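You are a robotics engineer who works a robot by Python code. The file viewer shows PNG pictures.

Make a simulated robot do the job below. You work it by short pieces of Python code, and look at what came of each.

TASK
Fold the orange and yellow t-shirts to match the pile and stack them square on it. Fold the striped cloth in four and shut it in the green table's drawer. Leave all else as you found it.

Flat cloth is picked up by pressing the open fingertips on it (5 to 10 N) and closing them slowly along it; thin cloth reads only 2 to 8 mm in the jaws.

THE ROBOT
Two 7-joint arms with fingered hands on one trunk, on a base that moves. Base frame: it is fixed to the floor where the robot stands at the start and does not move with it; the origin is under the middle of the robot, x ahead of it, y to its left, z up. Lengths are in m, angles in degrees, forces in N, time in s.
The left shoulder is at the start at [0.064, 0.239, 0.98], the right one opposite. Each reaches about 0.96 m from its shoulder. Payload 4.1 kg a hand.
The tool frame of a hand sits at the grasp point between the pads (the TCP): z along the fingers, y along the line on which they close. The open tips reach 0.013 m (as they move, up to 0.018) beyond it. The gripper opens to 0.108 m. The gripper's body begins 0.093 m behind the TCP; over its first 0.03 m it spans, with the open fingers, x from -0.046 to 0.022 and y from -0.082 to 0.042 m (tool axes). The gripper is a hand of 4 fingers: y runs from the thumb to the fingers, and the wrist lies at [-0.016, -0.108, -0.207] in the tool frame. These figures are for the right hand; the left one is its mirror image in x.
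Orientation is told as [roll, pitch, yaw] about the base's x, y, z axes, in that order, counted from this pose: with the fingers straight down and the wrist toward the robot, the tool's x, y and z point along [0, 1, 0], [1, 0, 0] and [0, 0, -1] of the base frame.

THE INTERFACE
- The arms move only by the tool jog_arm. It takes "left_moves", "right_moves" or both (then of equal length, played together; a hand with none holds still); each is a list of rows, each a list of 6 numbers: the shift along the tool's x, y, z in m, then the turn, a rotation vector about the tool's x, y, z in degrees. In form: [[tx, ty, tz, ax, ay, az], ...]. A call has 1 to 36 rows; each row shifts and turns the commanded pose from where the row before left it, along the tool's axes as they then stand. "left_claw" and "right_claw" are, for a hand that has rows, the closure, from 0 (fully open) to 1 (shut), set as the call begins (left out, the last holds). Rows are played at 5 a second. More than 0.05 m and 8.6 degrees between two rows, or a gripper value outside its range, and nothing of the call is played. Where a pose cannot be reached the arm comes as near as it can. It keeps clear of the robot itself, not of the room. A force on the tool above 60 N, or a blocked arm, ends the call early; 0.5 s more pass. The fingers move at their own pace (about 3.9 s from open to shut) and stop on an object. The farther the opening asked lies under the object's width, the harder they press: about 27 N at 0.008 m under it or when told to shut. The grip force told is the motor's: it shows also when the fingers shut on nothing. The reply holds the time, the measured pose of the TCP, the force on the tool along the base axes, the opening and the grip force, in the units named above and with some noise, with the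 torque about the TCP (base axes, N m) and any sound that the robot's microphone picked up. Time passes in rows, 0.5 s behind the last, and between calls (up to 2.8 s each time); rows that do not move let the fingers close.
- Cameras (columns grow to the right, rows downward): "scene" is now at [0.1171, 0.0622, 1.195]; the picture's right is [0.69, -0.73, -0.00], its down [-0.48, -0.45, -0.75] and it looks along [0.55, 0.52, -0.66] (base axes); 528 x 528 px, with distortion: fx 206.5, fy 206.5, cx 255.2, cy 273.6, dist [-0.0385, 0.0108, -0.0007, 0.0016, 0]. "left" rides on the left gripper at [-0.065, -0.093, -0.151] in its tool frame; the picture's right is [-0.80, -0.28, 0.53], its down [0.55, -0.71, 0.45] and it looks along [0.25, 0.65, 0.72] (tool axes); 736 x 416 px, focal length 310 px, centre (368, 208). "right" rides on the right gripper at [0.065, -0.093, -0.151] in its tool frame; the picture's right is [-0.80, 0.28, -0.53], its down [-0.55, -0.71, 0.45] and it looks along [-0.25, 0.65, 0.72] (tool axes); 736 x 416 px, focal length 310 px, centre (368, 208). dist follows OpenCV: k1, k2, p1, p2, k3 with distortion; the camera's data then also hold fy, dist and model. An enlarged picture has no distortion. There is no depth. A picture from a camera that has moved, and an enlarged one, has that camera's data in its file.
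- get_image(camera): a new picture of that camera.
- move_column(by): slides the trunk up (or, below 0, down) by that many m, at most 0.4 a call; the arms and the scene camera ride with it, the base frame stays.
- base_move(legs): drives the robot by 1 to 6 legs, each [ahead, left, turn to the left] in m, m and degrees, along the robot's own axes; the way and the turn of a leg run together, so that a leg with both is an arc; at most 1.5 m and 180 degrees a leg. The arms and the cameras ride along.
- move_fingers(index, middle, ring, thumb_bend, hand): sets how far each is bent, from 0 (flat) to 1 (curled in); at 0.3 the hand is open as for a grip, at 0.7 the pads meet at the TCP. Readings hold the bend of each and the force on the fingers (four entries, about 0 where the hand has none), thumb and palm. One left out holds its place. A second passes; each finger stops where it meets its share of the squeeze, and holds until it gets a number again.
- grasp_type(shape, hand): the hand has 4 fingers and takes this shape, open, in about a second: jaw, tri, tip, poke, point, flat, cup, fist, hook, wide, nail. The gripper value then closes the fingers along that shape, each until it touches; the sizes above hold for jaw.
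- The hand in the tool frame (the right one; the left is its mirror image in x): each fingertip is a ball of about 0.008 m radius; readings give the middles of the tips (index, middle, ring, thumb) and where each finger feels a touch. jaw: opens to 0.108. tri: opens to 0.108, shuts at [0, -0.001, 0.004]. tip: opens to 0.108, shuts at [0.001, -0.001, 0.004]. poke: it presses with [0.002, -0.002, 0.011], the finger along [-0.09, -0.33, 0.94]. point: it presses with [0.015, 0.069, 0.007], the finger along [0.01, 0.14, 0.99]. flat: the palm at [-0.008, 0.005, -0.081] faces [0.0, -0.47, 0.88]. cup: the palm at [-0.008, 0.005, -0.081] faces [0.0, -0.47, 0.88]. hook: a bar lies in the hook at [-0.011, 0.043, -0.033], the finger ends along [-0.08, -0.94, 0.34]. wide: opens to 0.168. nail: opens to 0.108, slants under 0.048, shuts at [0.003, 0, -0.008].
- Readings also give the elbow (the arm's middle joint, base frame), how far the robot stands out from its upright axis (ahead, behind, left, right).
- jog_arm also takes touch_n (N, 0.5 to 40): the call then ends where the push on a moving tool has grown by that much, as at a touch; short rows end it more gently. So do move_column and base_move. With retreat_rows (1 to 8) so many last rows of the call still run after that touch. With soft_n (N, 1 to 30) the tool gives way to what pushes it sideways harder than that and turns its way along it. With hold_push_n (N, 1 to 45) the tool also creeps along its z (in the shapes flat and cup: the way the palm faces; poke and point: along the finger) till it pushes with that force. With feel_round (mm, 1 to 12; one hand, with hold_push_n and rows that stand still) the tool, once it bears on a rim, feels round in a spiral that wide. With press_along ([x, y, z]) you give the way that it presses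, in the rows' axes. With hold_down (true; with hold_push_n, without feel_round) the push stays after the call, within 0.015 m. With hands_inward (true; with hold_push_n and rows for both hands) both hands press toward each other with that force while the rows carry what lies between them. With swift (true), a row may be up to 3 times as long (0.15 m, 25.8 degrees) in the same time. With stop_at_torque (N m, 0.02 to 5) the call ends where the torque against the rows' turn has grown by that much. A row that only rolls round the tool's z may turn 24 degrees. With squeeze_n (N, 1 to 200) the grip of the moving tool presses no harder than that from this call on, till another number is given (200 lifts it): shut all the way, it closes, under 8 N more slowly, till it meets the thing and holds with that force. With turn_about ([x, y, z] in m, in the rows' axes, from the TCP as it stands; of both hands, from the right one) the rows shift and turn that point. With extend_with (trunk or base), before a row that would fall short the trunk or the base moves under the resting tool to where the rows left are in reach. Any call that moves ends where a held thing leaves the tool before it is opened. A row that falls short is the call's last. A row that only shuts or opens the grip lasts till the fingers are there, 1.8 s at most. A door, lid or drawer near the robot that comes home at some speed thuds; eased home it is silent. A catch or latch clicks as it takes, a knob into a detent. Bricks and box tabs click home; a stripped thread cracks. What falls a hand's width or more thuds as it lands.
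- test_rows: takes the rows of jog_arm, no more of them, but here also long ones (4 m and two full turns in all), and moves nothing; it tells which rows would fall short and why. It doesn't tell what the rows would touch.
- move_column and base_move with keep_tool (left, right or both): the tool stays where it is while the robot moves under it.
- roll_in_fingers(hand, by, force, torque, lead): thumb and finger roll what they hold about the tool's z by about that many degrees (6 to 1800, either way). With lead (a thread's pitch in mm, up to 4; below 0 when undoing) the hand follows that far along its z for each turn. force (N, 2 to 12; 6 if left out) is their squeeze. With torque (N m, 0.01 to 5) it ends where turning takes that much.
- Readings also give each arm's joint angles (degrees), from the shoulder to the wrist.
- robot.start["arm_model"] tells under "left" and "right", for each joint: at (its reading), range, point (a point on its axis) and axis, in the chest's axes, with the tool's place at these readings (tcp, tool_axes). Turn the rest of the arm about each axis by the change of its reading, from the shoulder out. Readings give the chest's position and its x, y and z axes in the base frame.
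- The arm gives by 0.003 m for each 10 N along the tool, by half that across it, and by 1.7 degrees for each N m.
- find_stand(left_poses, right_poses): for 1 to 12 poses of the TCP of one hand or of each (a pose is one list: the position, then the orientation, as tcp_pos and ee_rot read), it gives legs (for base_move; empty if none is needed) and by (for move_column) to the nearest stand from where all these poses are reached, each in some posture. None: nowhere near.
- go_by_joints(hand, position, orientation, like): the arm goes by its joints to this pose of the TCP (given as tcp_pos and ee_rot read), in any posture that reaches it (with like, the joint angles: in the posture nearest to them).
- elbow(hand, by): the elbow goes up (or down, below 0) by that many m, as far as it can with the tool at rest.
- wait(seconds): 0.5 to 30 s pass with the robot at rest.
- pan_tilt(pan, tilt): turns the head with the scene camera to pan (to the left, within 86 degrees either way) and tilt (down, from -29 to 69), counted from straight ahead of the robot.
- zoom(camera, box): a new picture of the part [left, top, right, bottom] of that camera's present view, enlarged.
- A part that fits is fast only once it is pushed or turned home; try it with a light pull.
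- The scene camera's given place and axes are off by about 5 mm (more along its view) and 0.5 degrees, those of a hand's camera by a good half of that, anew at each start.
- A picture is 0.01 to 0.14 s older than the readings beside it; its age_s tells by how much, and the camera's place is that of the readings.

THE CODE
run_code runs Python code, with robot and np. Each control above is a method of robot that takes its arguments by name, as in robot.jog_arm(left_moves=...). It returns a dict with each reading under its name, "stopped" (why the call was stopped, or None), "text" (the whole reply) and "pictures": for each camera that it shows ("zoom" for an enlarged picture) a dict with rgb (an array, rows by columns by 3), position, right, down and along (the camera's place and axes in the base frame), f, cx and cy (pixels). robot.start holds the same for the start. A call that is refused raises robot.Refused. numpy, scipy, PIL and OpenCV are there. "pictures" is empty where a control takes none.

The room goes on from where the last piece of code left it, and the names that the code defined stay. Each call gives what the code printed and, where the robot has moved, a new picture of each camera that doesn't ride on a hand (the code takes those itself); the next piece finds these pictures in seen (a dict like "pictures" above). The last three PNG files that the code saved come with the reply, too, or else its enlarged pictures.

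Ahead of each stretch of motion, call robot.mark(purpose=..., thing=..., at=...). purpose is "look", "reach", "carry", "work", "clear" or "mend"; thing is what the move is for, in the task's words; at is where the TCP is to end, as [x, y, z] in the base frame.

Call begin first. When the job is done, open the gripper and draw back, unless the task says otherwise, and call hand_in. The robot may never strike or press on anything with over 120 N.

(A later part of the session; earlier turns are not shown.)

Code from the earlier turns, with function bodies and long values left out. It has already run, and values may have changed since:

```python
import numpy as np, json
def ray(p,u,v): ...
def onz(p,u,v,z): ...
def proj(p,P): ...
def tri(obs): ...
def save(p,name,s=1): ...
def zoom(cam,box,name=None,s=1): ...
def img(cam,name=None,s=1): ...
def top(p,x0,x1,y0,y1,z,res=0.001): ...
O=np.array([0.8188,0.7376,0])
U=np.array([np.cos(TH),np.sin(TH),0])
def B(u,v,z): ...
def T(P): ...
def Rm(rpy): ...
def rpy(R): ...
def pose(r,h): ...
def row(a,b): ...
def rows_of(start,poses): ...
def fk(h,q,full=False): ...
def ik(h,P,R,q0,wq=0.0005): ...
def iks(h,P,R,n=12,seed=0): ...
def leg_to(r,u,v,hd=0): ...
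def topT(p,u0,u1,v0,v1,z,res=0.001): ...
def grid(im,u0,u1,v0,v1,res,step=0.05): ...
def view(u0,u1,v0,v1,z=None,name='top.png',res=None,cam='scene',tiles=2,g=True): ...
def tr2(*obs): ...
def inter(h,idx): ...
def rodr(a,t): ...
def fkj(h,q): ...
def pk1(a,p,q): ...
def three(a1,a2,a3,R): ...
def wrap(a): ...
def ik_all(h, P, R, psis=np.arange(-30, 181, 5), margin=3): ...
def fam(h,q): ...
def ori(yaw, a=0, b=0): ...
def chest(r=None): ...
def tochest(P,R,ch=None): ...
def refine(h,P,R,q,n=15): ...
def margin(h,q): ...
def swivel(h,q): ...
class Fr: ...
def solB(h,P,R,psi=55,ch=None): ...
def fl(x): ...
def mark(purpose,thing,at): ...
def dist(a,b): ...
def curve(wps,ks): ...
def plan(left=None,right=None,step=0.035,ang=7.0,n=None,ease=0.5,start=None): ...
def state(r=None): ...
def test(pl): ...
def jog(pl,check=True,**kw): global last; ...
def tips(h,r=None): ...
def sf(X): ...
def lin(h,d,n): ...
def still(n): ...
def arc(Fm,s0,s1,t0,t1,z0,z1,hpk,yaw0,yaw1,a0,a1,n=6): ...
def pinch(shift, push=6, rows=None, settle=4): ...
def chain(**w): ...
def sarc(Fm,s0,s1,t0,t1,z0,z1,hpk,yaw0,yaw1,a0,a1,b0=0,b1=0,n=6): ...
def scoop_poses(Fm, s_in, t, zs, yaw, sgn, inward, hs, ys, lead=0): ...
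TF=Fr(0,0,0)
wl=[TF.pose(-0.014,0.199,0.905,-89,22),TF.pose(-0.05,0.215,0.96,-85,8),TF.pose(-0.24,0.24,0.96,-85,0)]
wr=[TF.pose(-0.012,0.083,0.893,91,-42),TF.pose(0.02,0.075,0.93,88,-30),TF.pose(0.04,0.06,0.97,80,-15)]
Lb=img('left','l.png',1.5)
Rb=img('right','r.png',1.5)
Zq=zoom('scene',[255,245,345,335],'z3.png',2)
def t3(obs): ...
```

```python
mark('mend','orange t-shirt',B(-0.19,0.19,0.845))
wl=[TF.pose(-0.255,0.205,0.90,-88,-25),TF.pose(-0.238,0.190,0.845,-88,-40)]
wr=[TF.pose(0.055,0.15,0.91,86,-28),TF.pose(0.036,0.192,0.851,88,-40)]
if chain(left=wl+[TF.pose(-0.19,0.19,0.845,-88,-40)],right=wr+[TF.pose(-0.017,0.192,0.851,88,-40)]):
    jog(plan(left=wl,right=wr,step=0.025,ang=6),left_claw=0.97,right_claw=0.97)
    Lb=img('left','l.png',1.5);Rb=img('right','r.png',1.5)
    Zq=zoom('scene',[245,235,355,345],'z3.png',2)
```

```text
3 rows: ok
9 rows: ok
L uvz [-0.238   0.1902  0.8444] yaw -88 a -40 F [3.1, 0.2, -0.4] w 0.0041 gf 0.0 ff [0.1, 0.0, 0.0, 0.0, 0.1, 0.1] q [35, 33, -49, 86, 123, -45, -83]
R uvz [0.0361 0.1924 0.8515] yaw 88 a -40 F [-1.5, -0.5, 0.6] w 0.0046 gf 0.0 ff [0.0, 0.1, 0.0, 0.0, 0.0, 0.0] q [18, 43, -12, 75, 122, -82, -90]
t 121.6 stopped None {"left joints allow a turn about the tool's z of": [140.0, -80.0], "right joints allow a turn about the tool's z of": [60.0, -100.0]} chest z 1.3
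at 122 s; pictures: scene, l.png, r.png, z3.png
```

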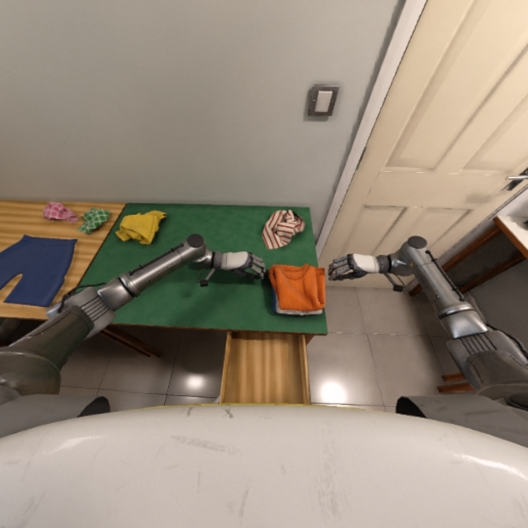

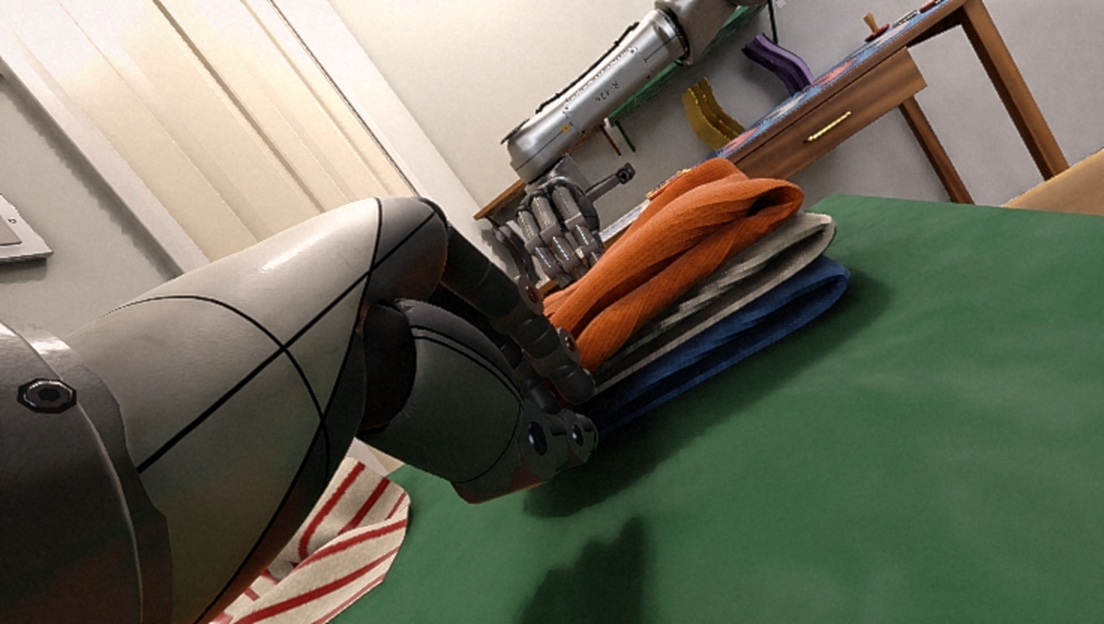

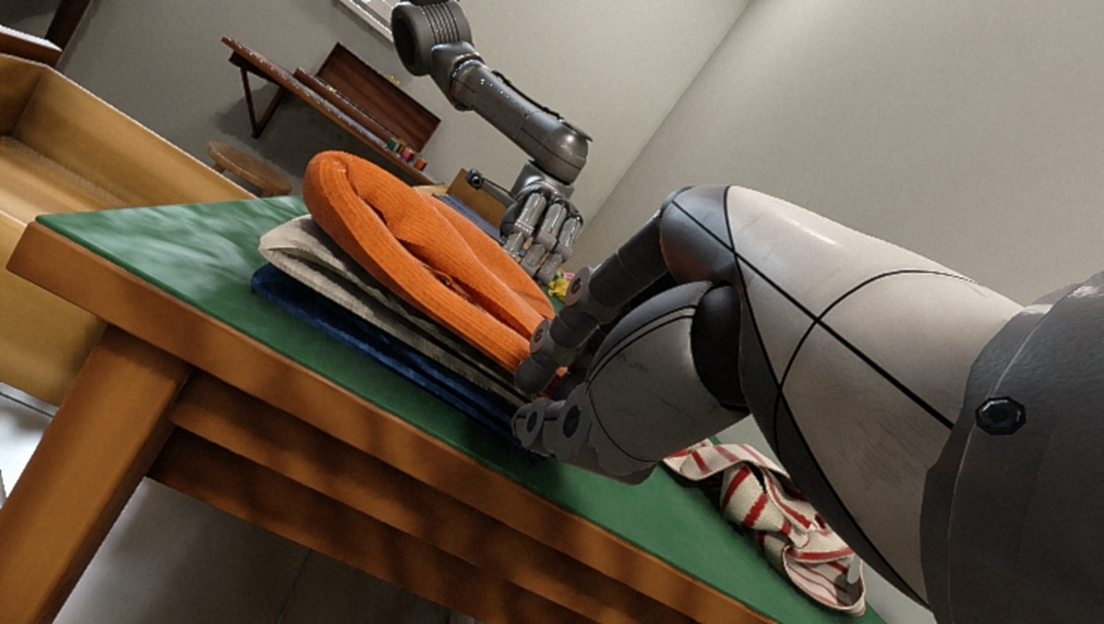

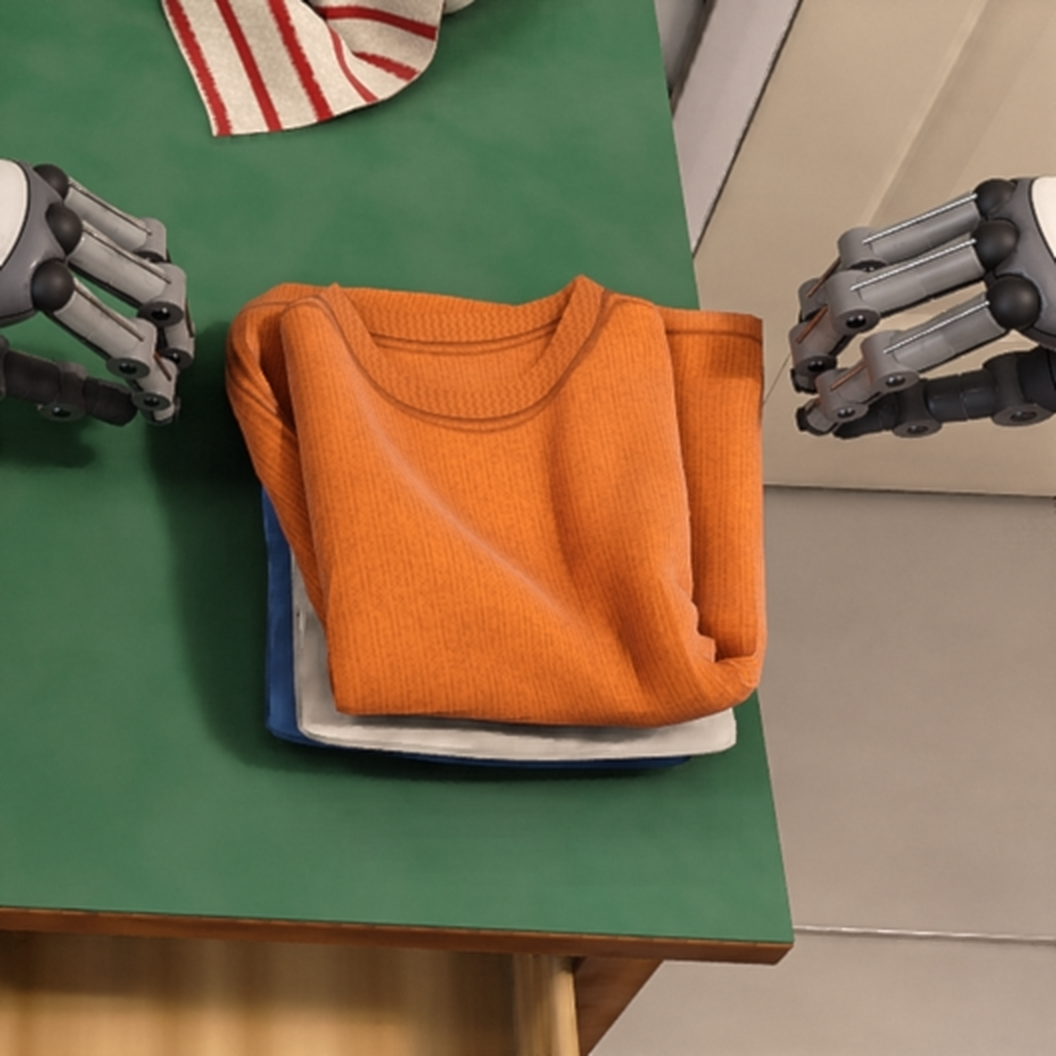

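```python
def onplane(p,u,v,n,c):
    d=ray(p,u,v);o=np.array(p['position']);return T(o+d*(c-(o-O)@n)/(d@n))
print('R edge',[onplane(Rb,u/1.5,v/1.5,U,0.0).round(3) for u,v in [(510,372),(520,345),(440,325),(450,305)]])
print('R white top',[onplane(Rb,u/1.5,v/1.5,U,-0.022).round(3) for u,v in [(500,378),(420,322),(300,218)]],'bulge',onplane(Rb,325/1.5,152/1.5,U,-0.02))
print('L roll',[onplane(Lb,u/1.5,v/1.5,U,-0.203).round(3) for u,v in [(595,370),(580,335),(630,338)]])
print('L collar edge',[onplane(Lb,u/1.5,v/1.5,U,-0.182).round(3) for u,v in [(578,335),(555,318),(610,300),(640,345)]])
print(tips('left'),tips('right'))
```

```text
R edge [array([0.   , 0.183, 0.844]), array([-0.   ,  0.179,  0.858]), array([-0.   ,  0.144,  0.846]), array([0.   , 0.142, 0.856])]
R white top [array([-0.022,  0.187,  0.832]), array([-0.022,  0.137,  0.835]), array([-0.022,  0.069,  0.847])] bulge [-0.02    0.0639  0.8783]
L roll [array([-0.203,  0.18 ,  0.838]), array([-0.203,  0.176,  0.855]), array([-0.203,  0.158,  0.842])]
L collar edge [array([-0.182,  0.183,  0.851]), array([-0.182,  0.187,  0.865]), array([-0.182,  0.159,  0.857]), array([-0.182,  0.16 ,  0.83 ])]
[[-0.2288  0.1815  0.8471]
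 [-0.2286  0.2006  0.8465]
 [-0.2314  0.2173  0.8506]
 [-0.2436  0.1894  0.8351]] [[0.0275 0.184  0.8543]
 [0.0269 0.2029 0.8539]
 [0.0278 0.2203 0.8572]
 [0.0417 0.1902 0.8426]]
at 122 s; pictures: none, as the robot has not moved
```

```python
jog(plan(left=[TF.pose(-0.190,0.19,0.844,-88,-40)],right=[TF.pose(-0.014,0.190,0.847,88,-40)],n=8))
Lb=img('left','l.png',1.5);Rb=img('right','r.png',1.5)
Zq=zoom('scene',[245,235,355,345],'z3.png',2)
```

```text
8 rows: ok
L uvz [-0.1906  0.1898  0.8449] yaw -88 a -40 F [-1.9, 0.6, 0.2] w 0.0043 gf 0.1 ff [0.0, 0.1, 0.1, 0.0, 0.1, 0.1] q [36, 29, -51, 85, 120, -41, -80]
R uvz [-0.0121  0.1898  0.8486] yaw 88 a -40 F [3.1, 1.5, 6.2] w 0.0043 gf 0.0 ff [0.0, 0.1, 0.0, 0.1, 6.1, 0.0] q [17, 41, -14, 81, 120, -76, -88]
t 123.6 stopped None {'right_touch': [None, None, None, [0.0013, -0.0132, 0.0128]], "left joints allow a turn about the tool's z of": [150.0, -70.0], "right joints allow a turn about the tool's z of": [50.0, -110.0]} chest z 1.2997
at 125 s; pictures: scene, l.png, r.png, z3.png
```

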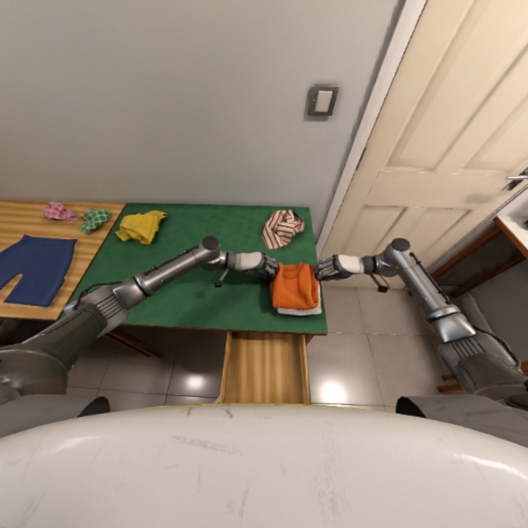

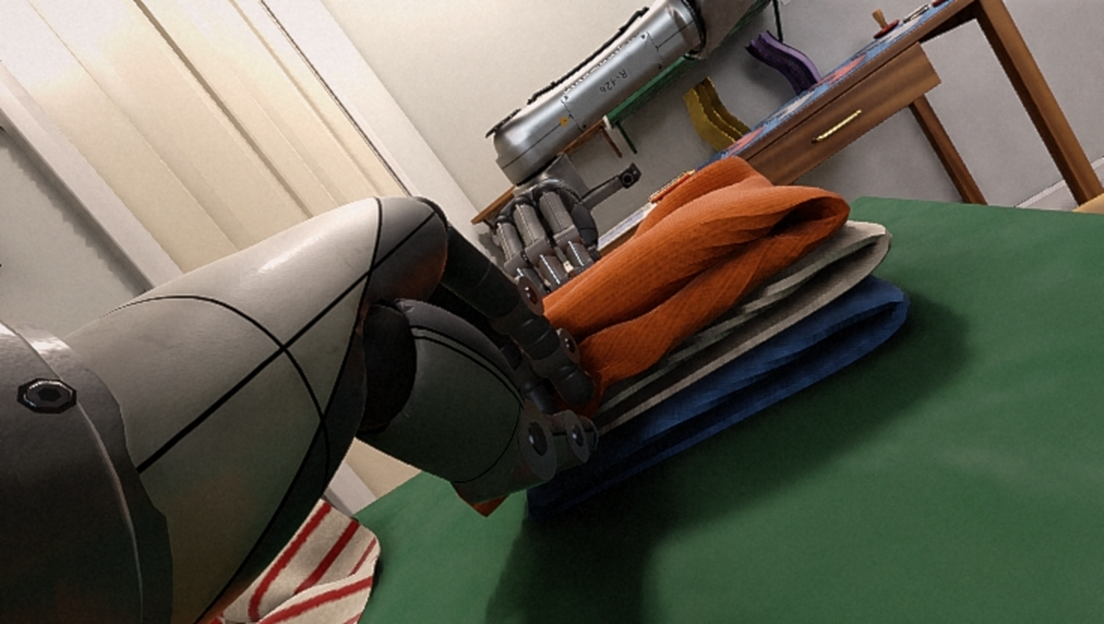

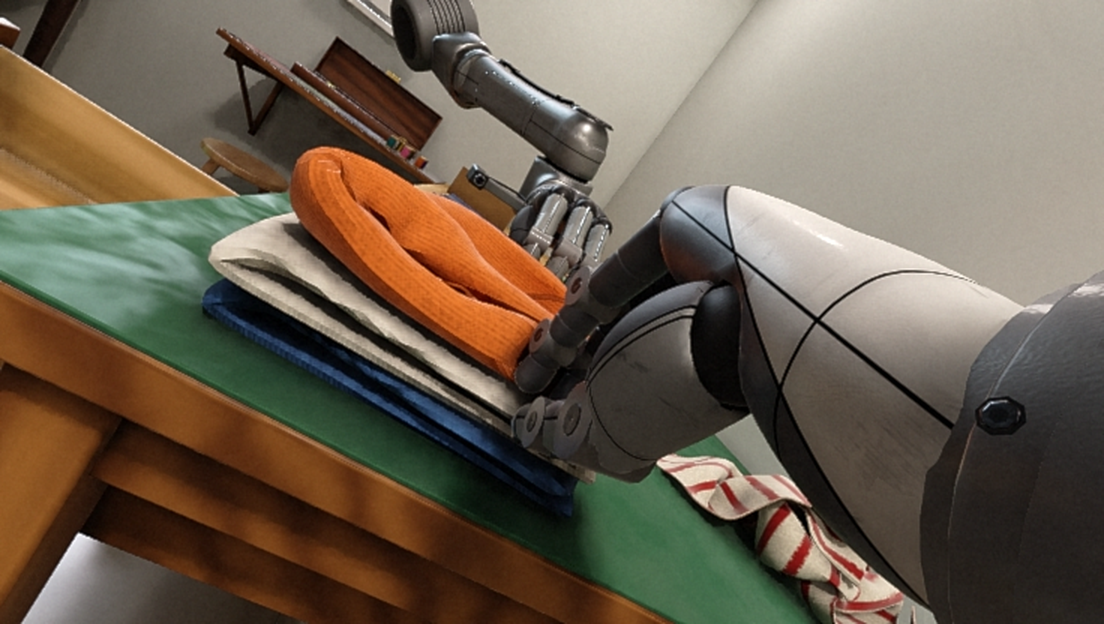

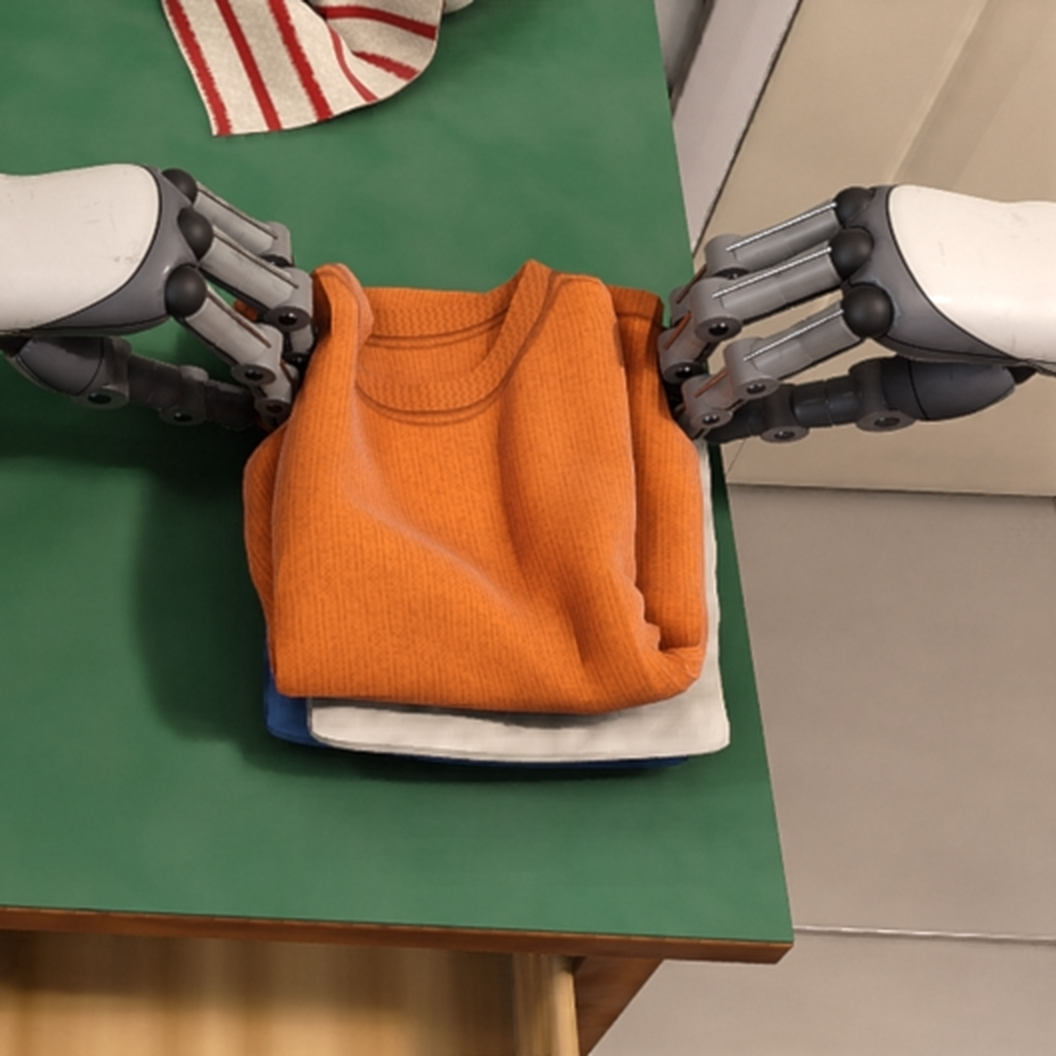

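```python
mark('mend','orange t-shirt',B(-0.24,0.17,0.85))
jog(plan(left=[TF.pose(-0.235,0.185,0.848,-88,-40)],right=[TF.pose(0.03,0.185,0.858,88,-40)],n=5))
Lb=img('left','l.png',1.5);Rb=img('right','r.png',1.5)
Zq=zoom('scene',[245,235,355,345],'z3.png',2)
```

```text
5 rows: ok
L uvz [-0.2345  0.1848  0.8482] yaw -88 a -40 F [3.4, 0.2, -1.1] w 0.0046 gf 0.1 ff [0.0, 0.0, 0.1, 0.0, 0.0, 0.1] q [34, 33, -49, 87, 123, -44, -82]
R uvz [0.0278 0.1851 0.8559] yaw 88 a -40 F [-0.4, 1.7, 1.1] w 0.0053 gf 0.0 ff [0.1, 0.1, 0.1, 0.1, 0.0, 0.0] q [16, 44, -12, 78, 122, -80, -89]
t 126.9 stopped None {"left joints allow a turn about the tool's z of": [150.0, -80.0], "right joints allow a turn about the tool's z of": [60.0, -110.0]} chest z 1.2997
at 127 s; pictures: scene, l.png, r.png, z3.png
```

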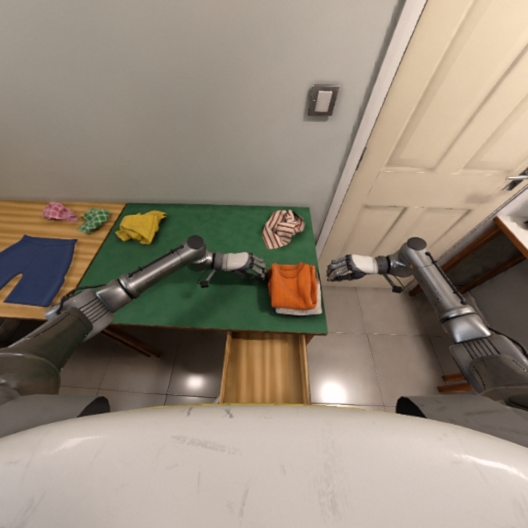

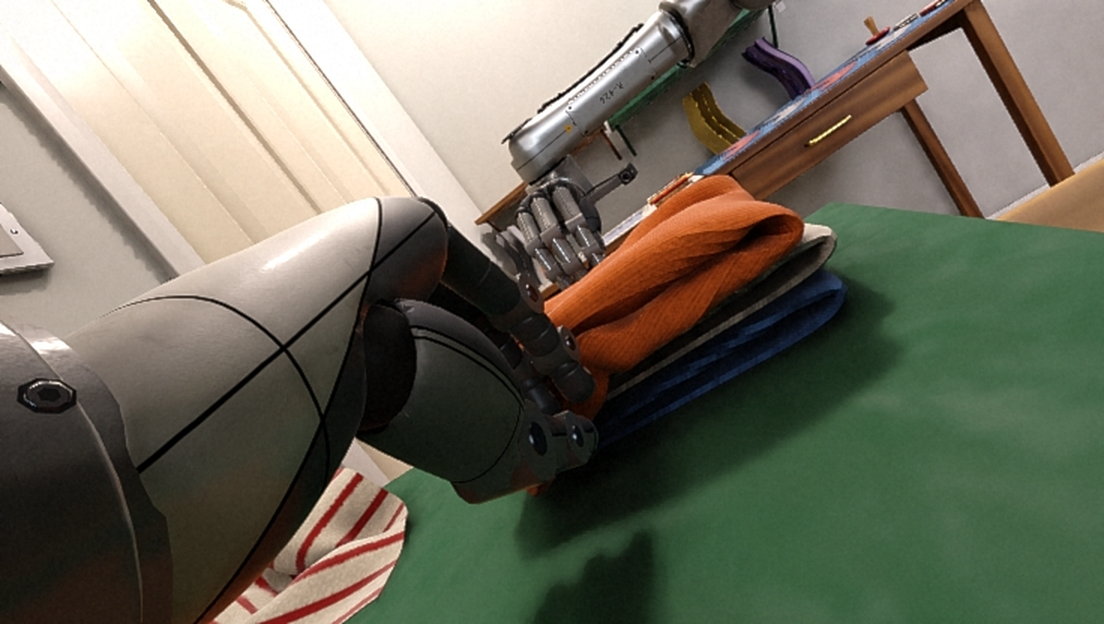

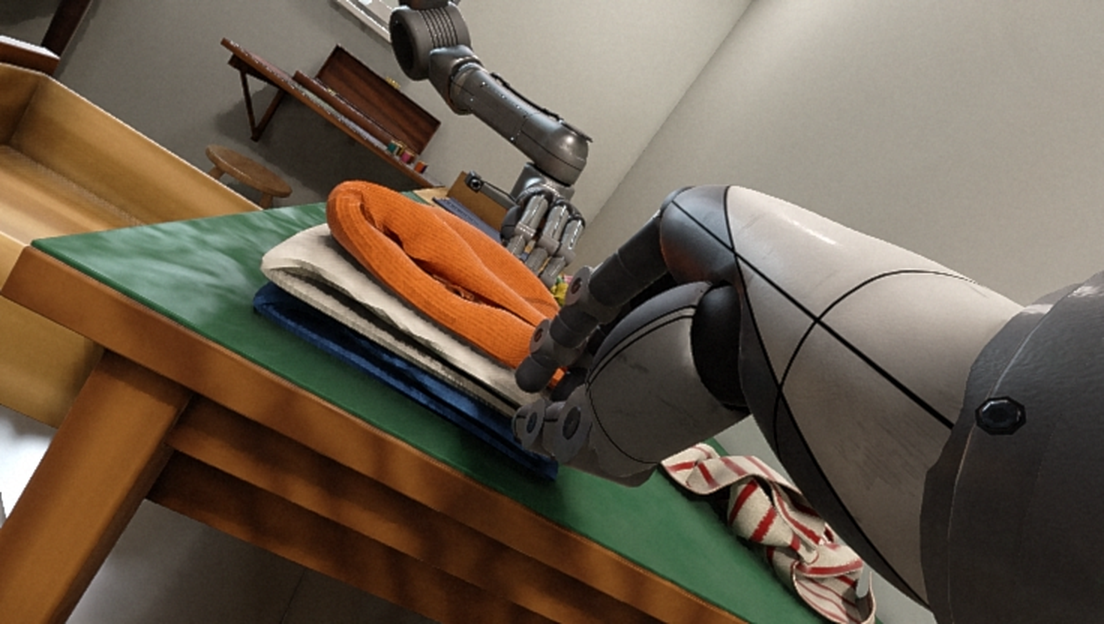

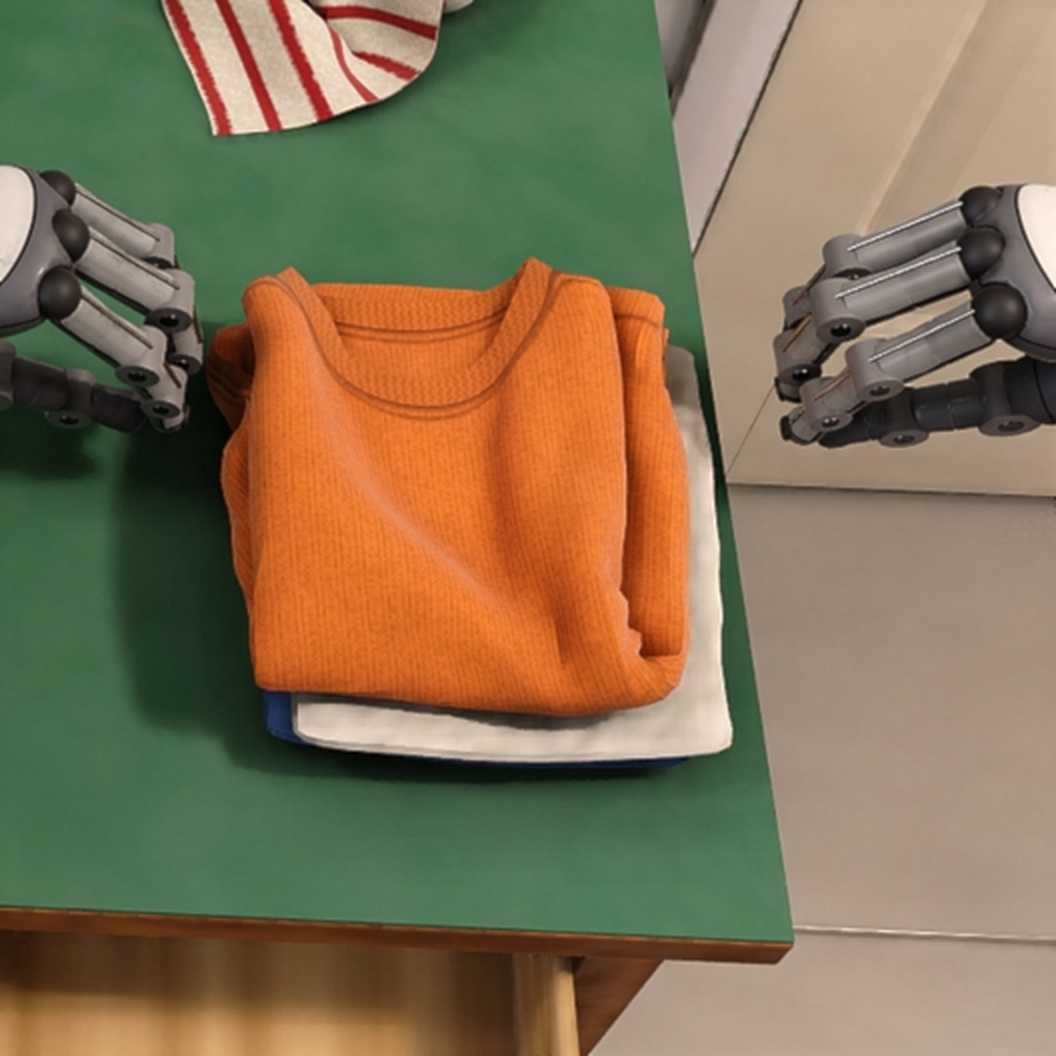

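```python
print([T(onz(Zq,u/2,v/2,z_)).round(3) for u,v,z_ in [(208,350,0.835),(221,470,0.845),(245,300,0.857),(255,685,0.85),(688,660,0.865),(686,470,0.85),(665,300,0.85),(292,266,0.855),(533,256,0.855)]])
mark('mend','orange t-shirt',B(-0.194,0.14,0.848))
jog(plan(left=[TF.pose(-0.232,0.150,0.848,-89,-40),TF.pose(-0.212,0.146,0.848,-89,-40),TF.pose(-0.192,0.141,0.848,-89,-40)],n=9))
Zq=zoom('scene',[245,235,355,345],'z3.png',2)
Lb=img('left','l.png',1.5)
```

```text
[array([-0.213,  0.218,  0.835]), array([-0.207,  0.156,  0.845]), array([-0.199,  0.228,  0.857]), array([-0.194,  0.064,  0.85 ]), array([-0.043,  0.074,  0.865]), array([-0.03 ,  0.161,  0.85 ]), array([-0.029,  0.241,  0.85 ]), array([-0.18 ,  0.248,  0.855]), array([-0.082,  0.257,  0.855])]
9 rows: ok
L uvz [-0.1919  0.1409  0.848 ] yaw -89 a -40 F [0.4, 1.3, 0.0] w 0.0036 gf 0.1 ff [0.0, 0.0, 0.1, 0.0, 0.0, 0.0] q [34, 33, -55, 96, 117, -36, -76]
R uvz [0.0277 0.1851 0.8558] yaw 88 a -40 F [-0.6, 1.7, 1.3] w 0.0053 gf 0.1 ff [0.0, 0.0, 0.0, 0.1, 0.0, 0.0] q [16, 44, -12, 78, 122, -80, -89]
t 129.1 stopped None {"left joints allow a turn about the tool's z of": [360.0, -70.0]} chest z 1.3
at 129 s; pictures: scene, z3.png, l.png
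```

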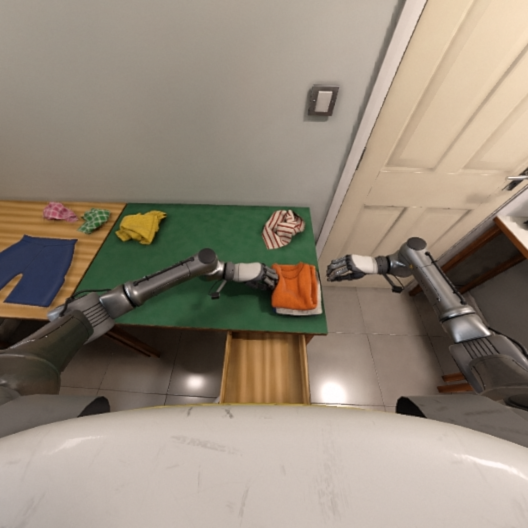

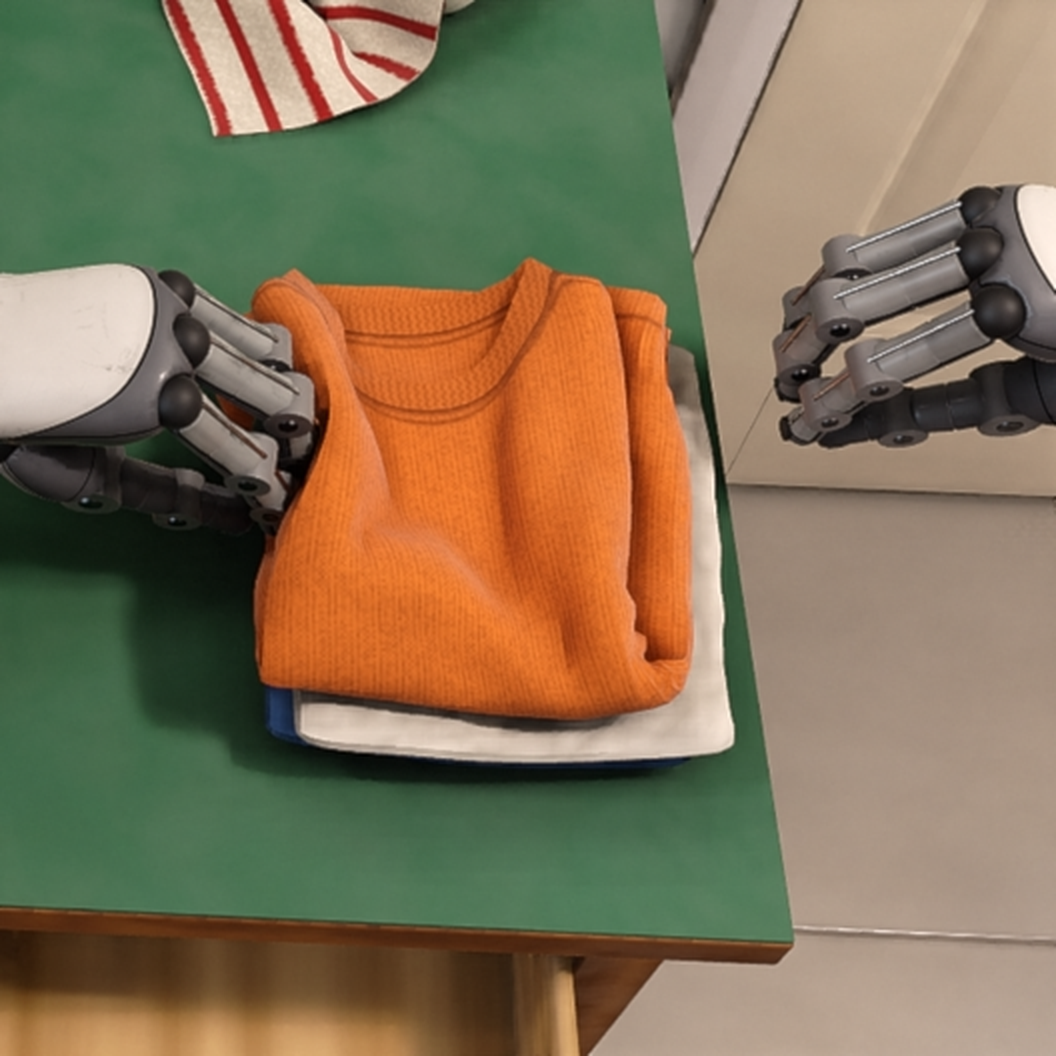

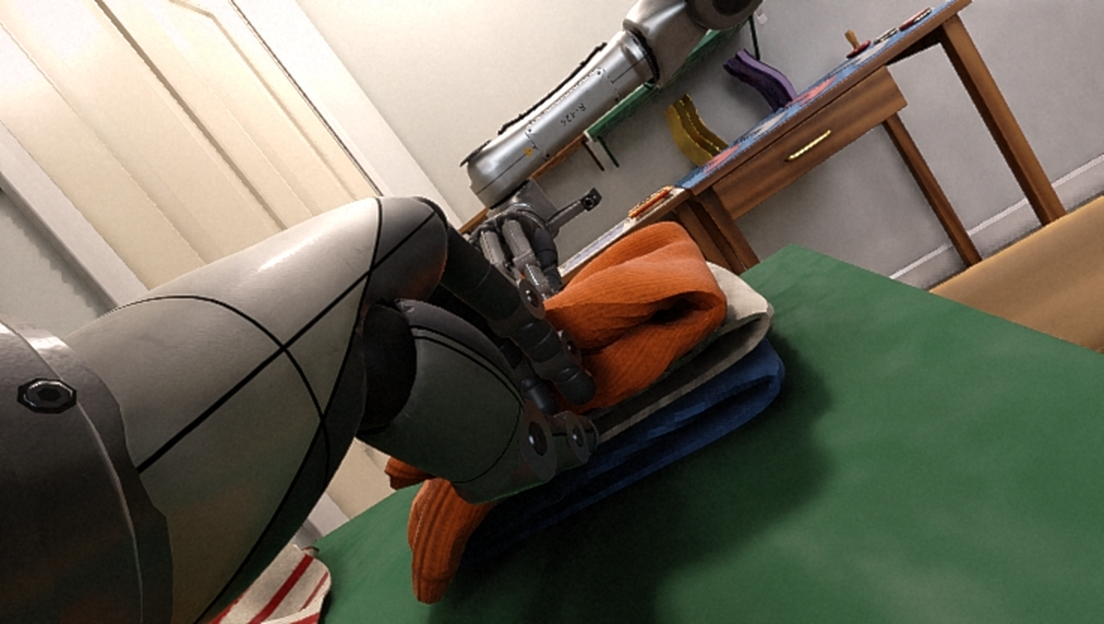

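```python
mark('mend','orange t-shirt',B(-0.25,0.25,0.88))
jog(plan(left=[TF.pose(-0.235,0.150,0.855,-92,-36),TF.pose(-0.262,0.262,0.885,-105,-25)],step=0.02),left_claw=0.62)
Zq=zoom('scene',[245,235,355,345],'z3.png',2)
Lb=img('left','l.png',1.5)
Zl=zoom('left',[380,120,620,360],'z1.png',1.5)
```

```text
10 rows: ok
L uvz [-0.2618  0.2621  0.8841] yaw -105 a -25 F [1.7, -2.2, -0.5] w 0.0382 gf 0.0 ff [0.0, 0.1, 0.0, 0.0, 0.1, 0.0] q [55, 28, -54, 66, 121, -67, -83]
R uvz [0.0276 0.1851 0.8558] yaw 88 a -40 F [-0.9, 1.3, 1.7] w 0.0053 gf 0.0 ff [0.1, 0.1, 0.0, 0.0, 0.0, 0.1] q [16, 44, -12, 79, 122, -80, -89]
t 131.8 stopped None {"left joints allow a turn about the tool's z of": [50.0, -40.0]} chest z 1.3002
at 132 s; pictures: scene, z3.png, l.png, z1.png
```

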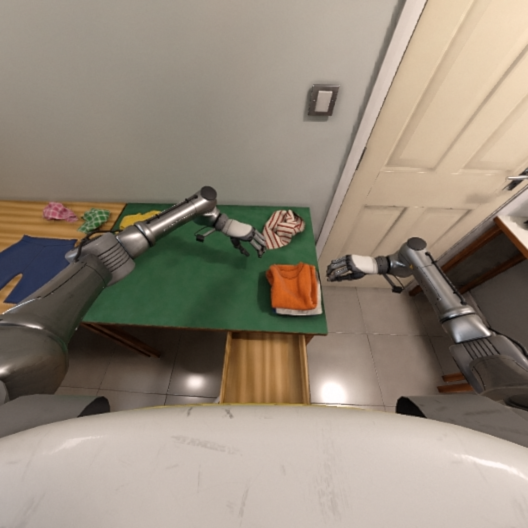

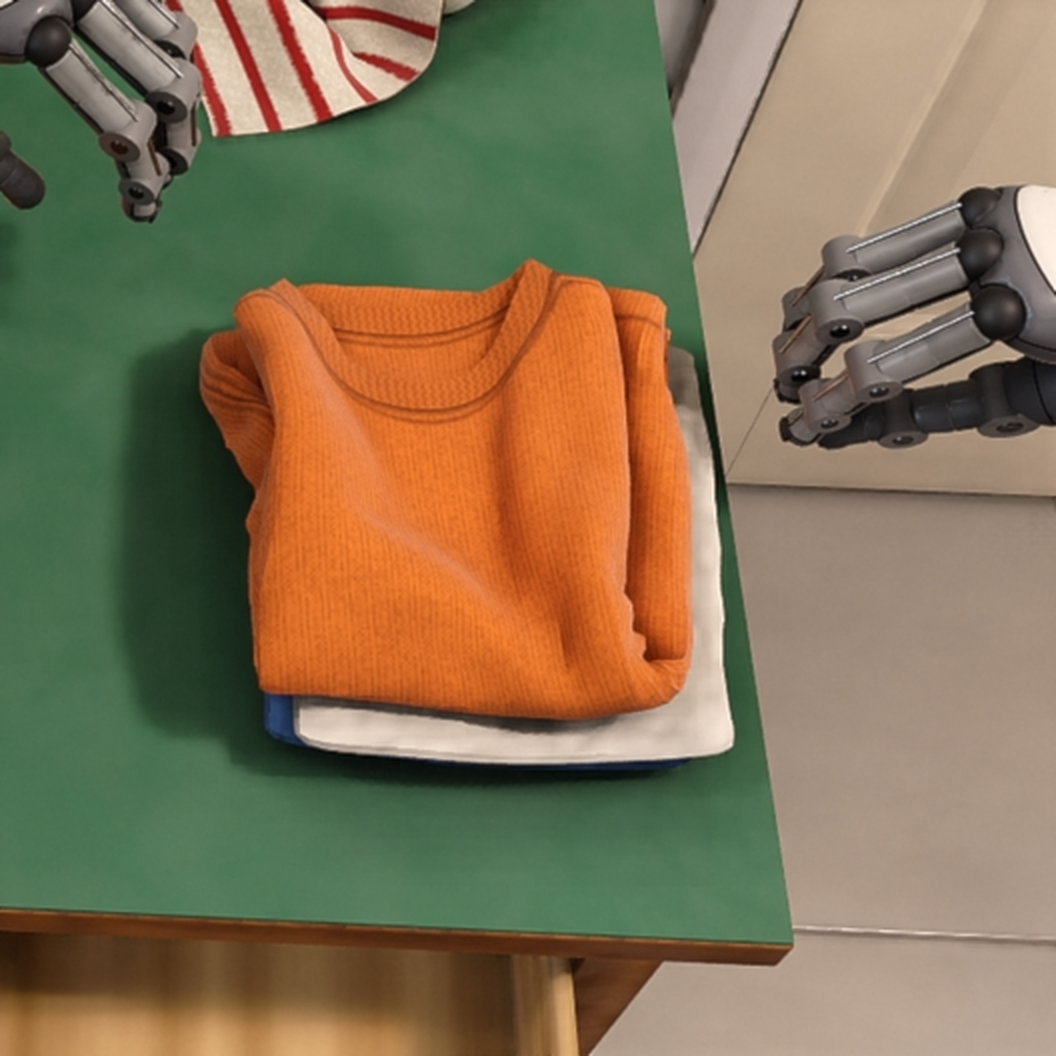

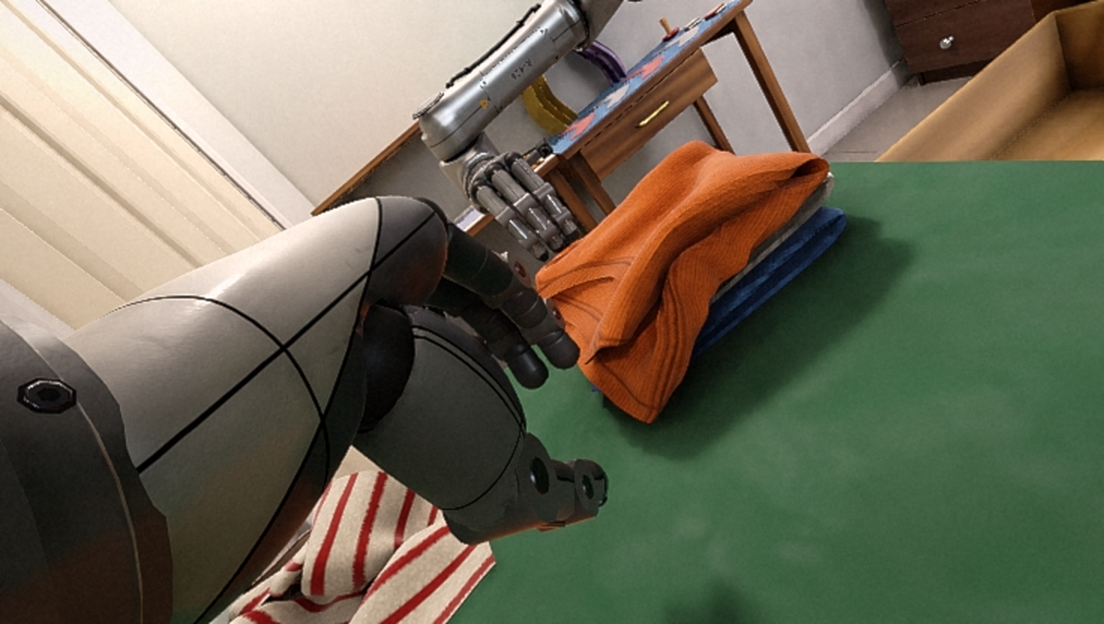

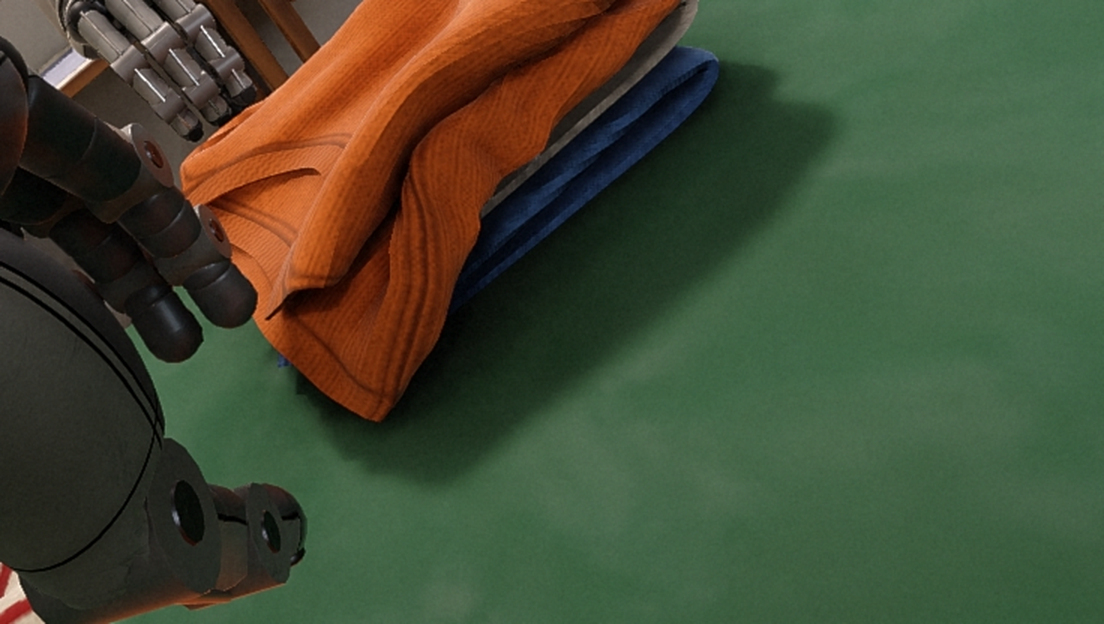

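```python
Zc=zoom('scene',[260,255,290,290],'z3.png',2)
def epi(pa,u,v,pb,zs):
    return [(z_,T(onz(pa,u,v,z_)).round(3).tolist(),(proj(pb,onz(pa,u,v,z_))[0]*2).round(0).tolist()) for z_ in zs]
print('corner',epi(Zl,379/1.5,420/1.5,Zc,(0.81,0.82,0.83,0.84)))
print('shoulder',epi(Zl,330/1.5,287/1.5,Zc,(0.84,0.85,0.86)))
print('neck tip',epi(Zl,268/1.5,320/1.5,Zc,(0.84,0.85,0.86)))
print('seam',epi(Zl,412/1.5,165/1.5,Zc,(0.84,0.85,0.86)))
print(Zc['rgb'].shape)
```

```text
corner [(0.81, [-0.216, 0.239, 0.81], [250.0, 479.0]), (0.82, [-0.228, 0.239, 0.82], [163.0, 433.0]), (0.83, [-0.24, 0.239, 0.83], [74.0, 387.0]), (0.84, [-0.252, 0.239, 0.84], [-17.0, 340.0])]
shoulder [(0.84, [-0.185, 0.223, 0.84], [497.0, 462.0]), (0.85, [-0.202, 0.224, 0.85], [371.0, 405.0]), (0.86, [-0.219, 0.225, 0.86], [243.0, 347.0])]
neck tip [(0.84, [-0.175, 0.246, 0.84], [573.0, 318.0]), (0.85, [-0.193, 0.246, 0.85], [444.0, 271.0]), (0.86, [-0.21, 0.245, 0.86], [313.0, 223.0])]
seam [(0.84, [-0.157, 0.169, 0.84], [729.0, 826.0]), (0.85, [-0.175, 0.174, 0.85], [584.0, 744.0]), (0.86, [-0.194, 0.179, 0.86], [437.0, 661.0])]
(528, 528, 3)
at 132 s; pictures: z3.png
```

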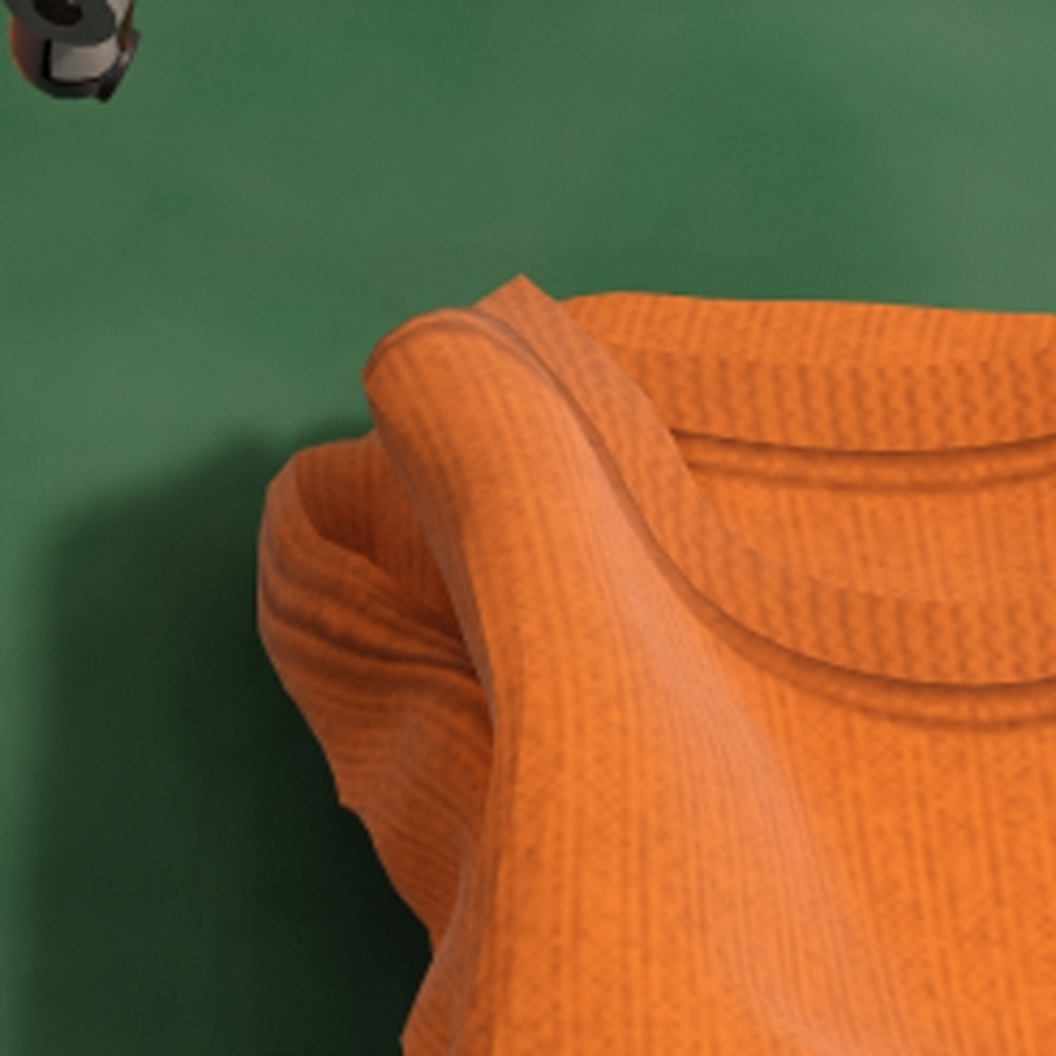

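```python
mark('mend','orange t-shirt',B(-0.195,0.208,0.86))
wl=[TF.pose(-0.30,0.235,0.895,-80,-25,-3),TF.pose(-0.33,0.19,0.885,-45,-28,-10),TF.pose(-0.33,0.17,0.875,-20,-32,-15)]
wr=[TF.pose(0.0,0.19,0.925,88,-25),TF.pose(-0.13,0.20,0.94,90,8),TF.pose(-0.205,0.206,0.895,90,30)]
gl=TF.pose(-0.205,0.222,0.828,-15,-35,-20)
if chain(left=wl+[wl[-1],wl[-1],gl,TF.pose(-0.19,0.225,0.875,-20,-20,-25),TF.pose(-0.15,0.222,0.865,-20,-10,-25)],right=wr+[TF.pose(-0.198,0.206,0.862,90,33),TF.pose(-0.105,0.175,0.925,90,-10)]+[TF.pose(-0.105,0.175,0.925,90,-10)]*3):
    jog(plan(left=wl,right=wr,step=0.03,ang=7),left_claw=0.62,right_claw=0.68)
    Lb=img('left','l.png',1.5);Rb=img('right','r.png',1.5)
    Zq=zoom('scene',[235,225,335,325],'z3.png',2)
```

```text
8 rows: ok
14 rows: ok
L uvz [-0.33    0.17    0.8754] yaw -20 a -32 F [0.8, 1.2, -0.3] w 0.0382 gf 0.1 ff [0.0, 0.0, 0.0, 0.0, 0.0, 0.0] q [-2, 22, -34, 117, 9, -32, 22]
R uvz [-0.2051  0.2059  0.8952] yaw 90 a 30 F [1.5, 1.8, -1.6] w 0.035 gf 0.0 ff [0.0, 0.1, 0.0, 0.0, 0.1, 0.1] q [54, 27, -62, 100, 61, -89, -13]
t 135.6 stopped None {"left joints allow a turn about the tool's z of": [230.0, -30.0], "right joints allow a turn about the tool's z of": [90.0, -160.0]} chest z 1.2997
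at 136 s; pictures: scene, l.png, r.png, z3.png
```

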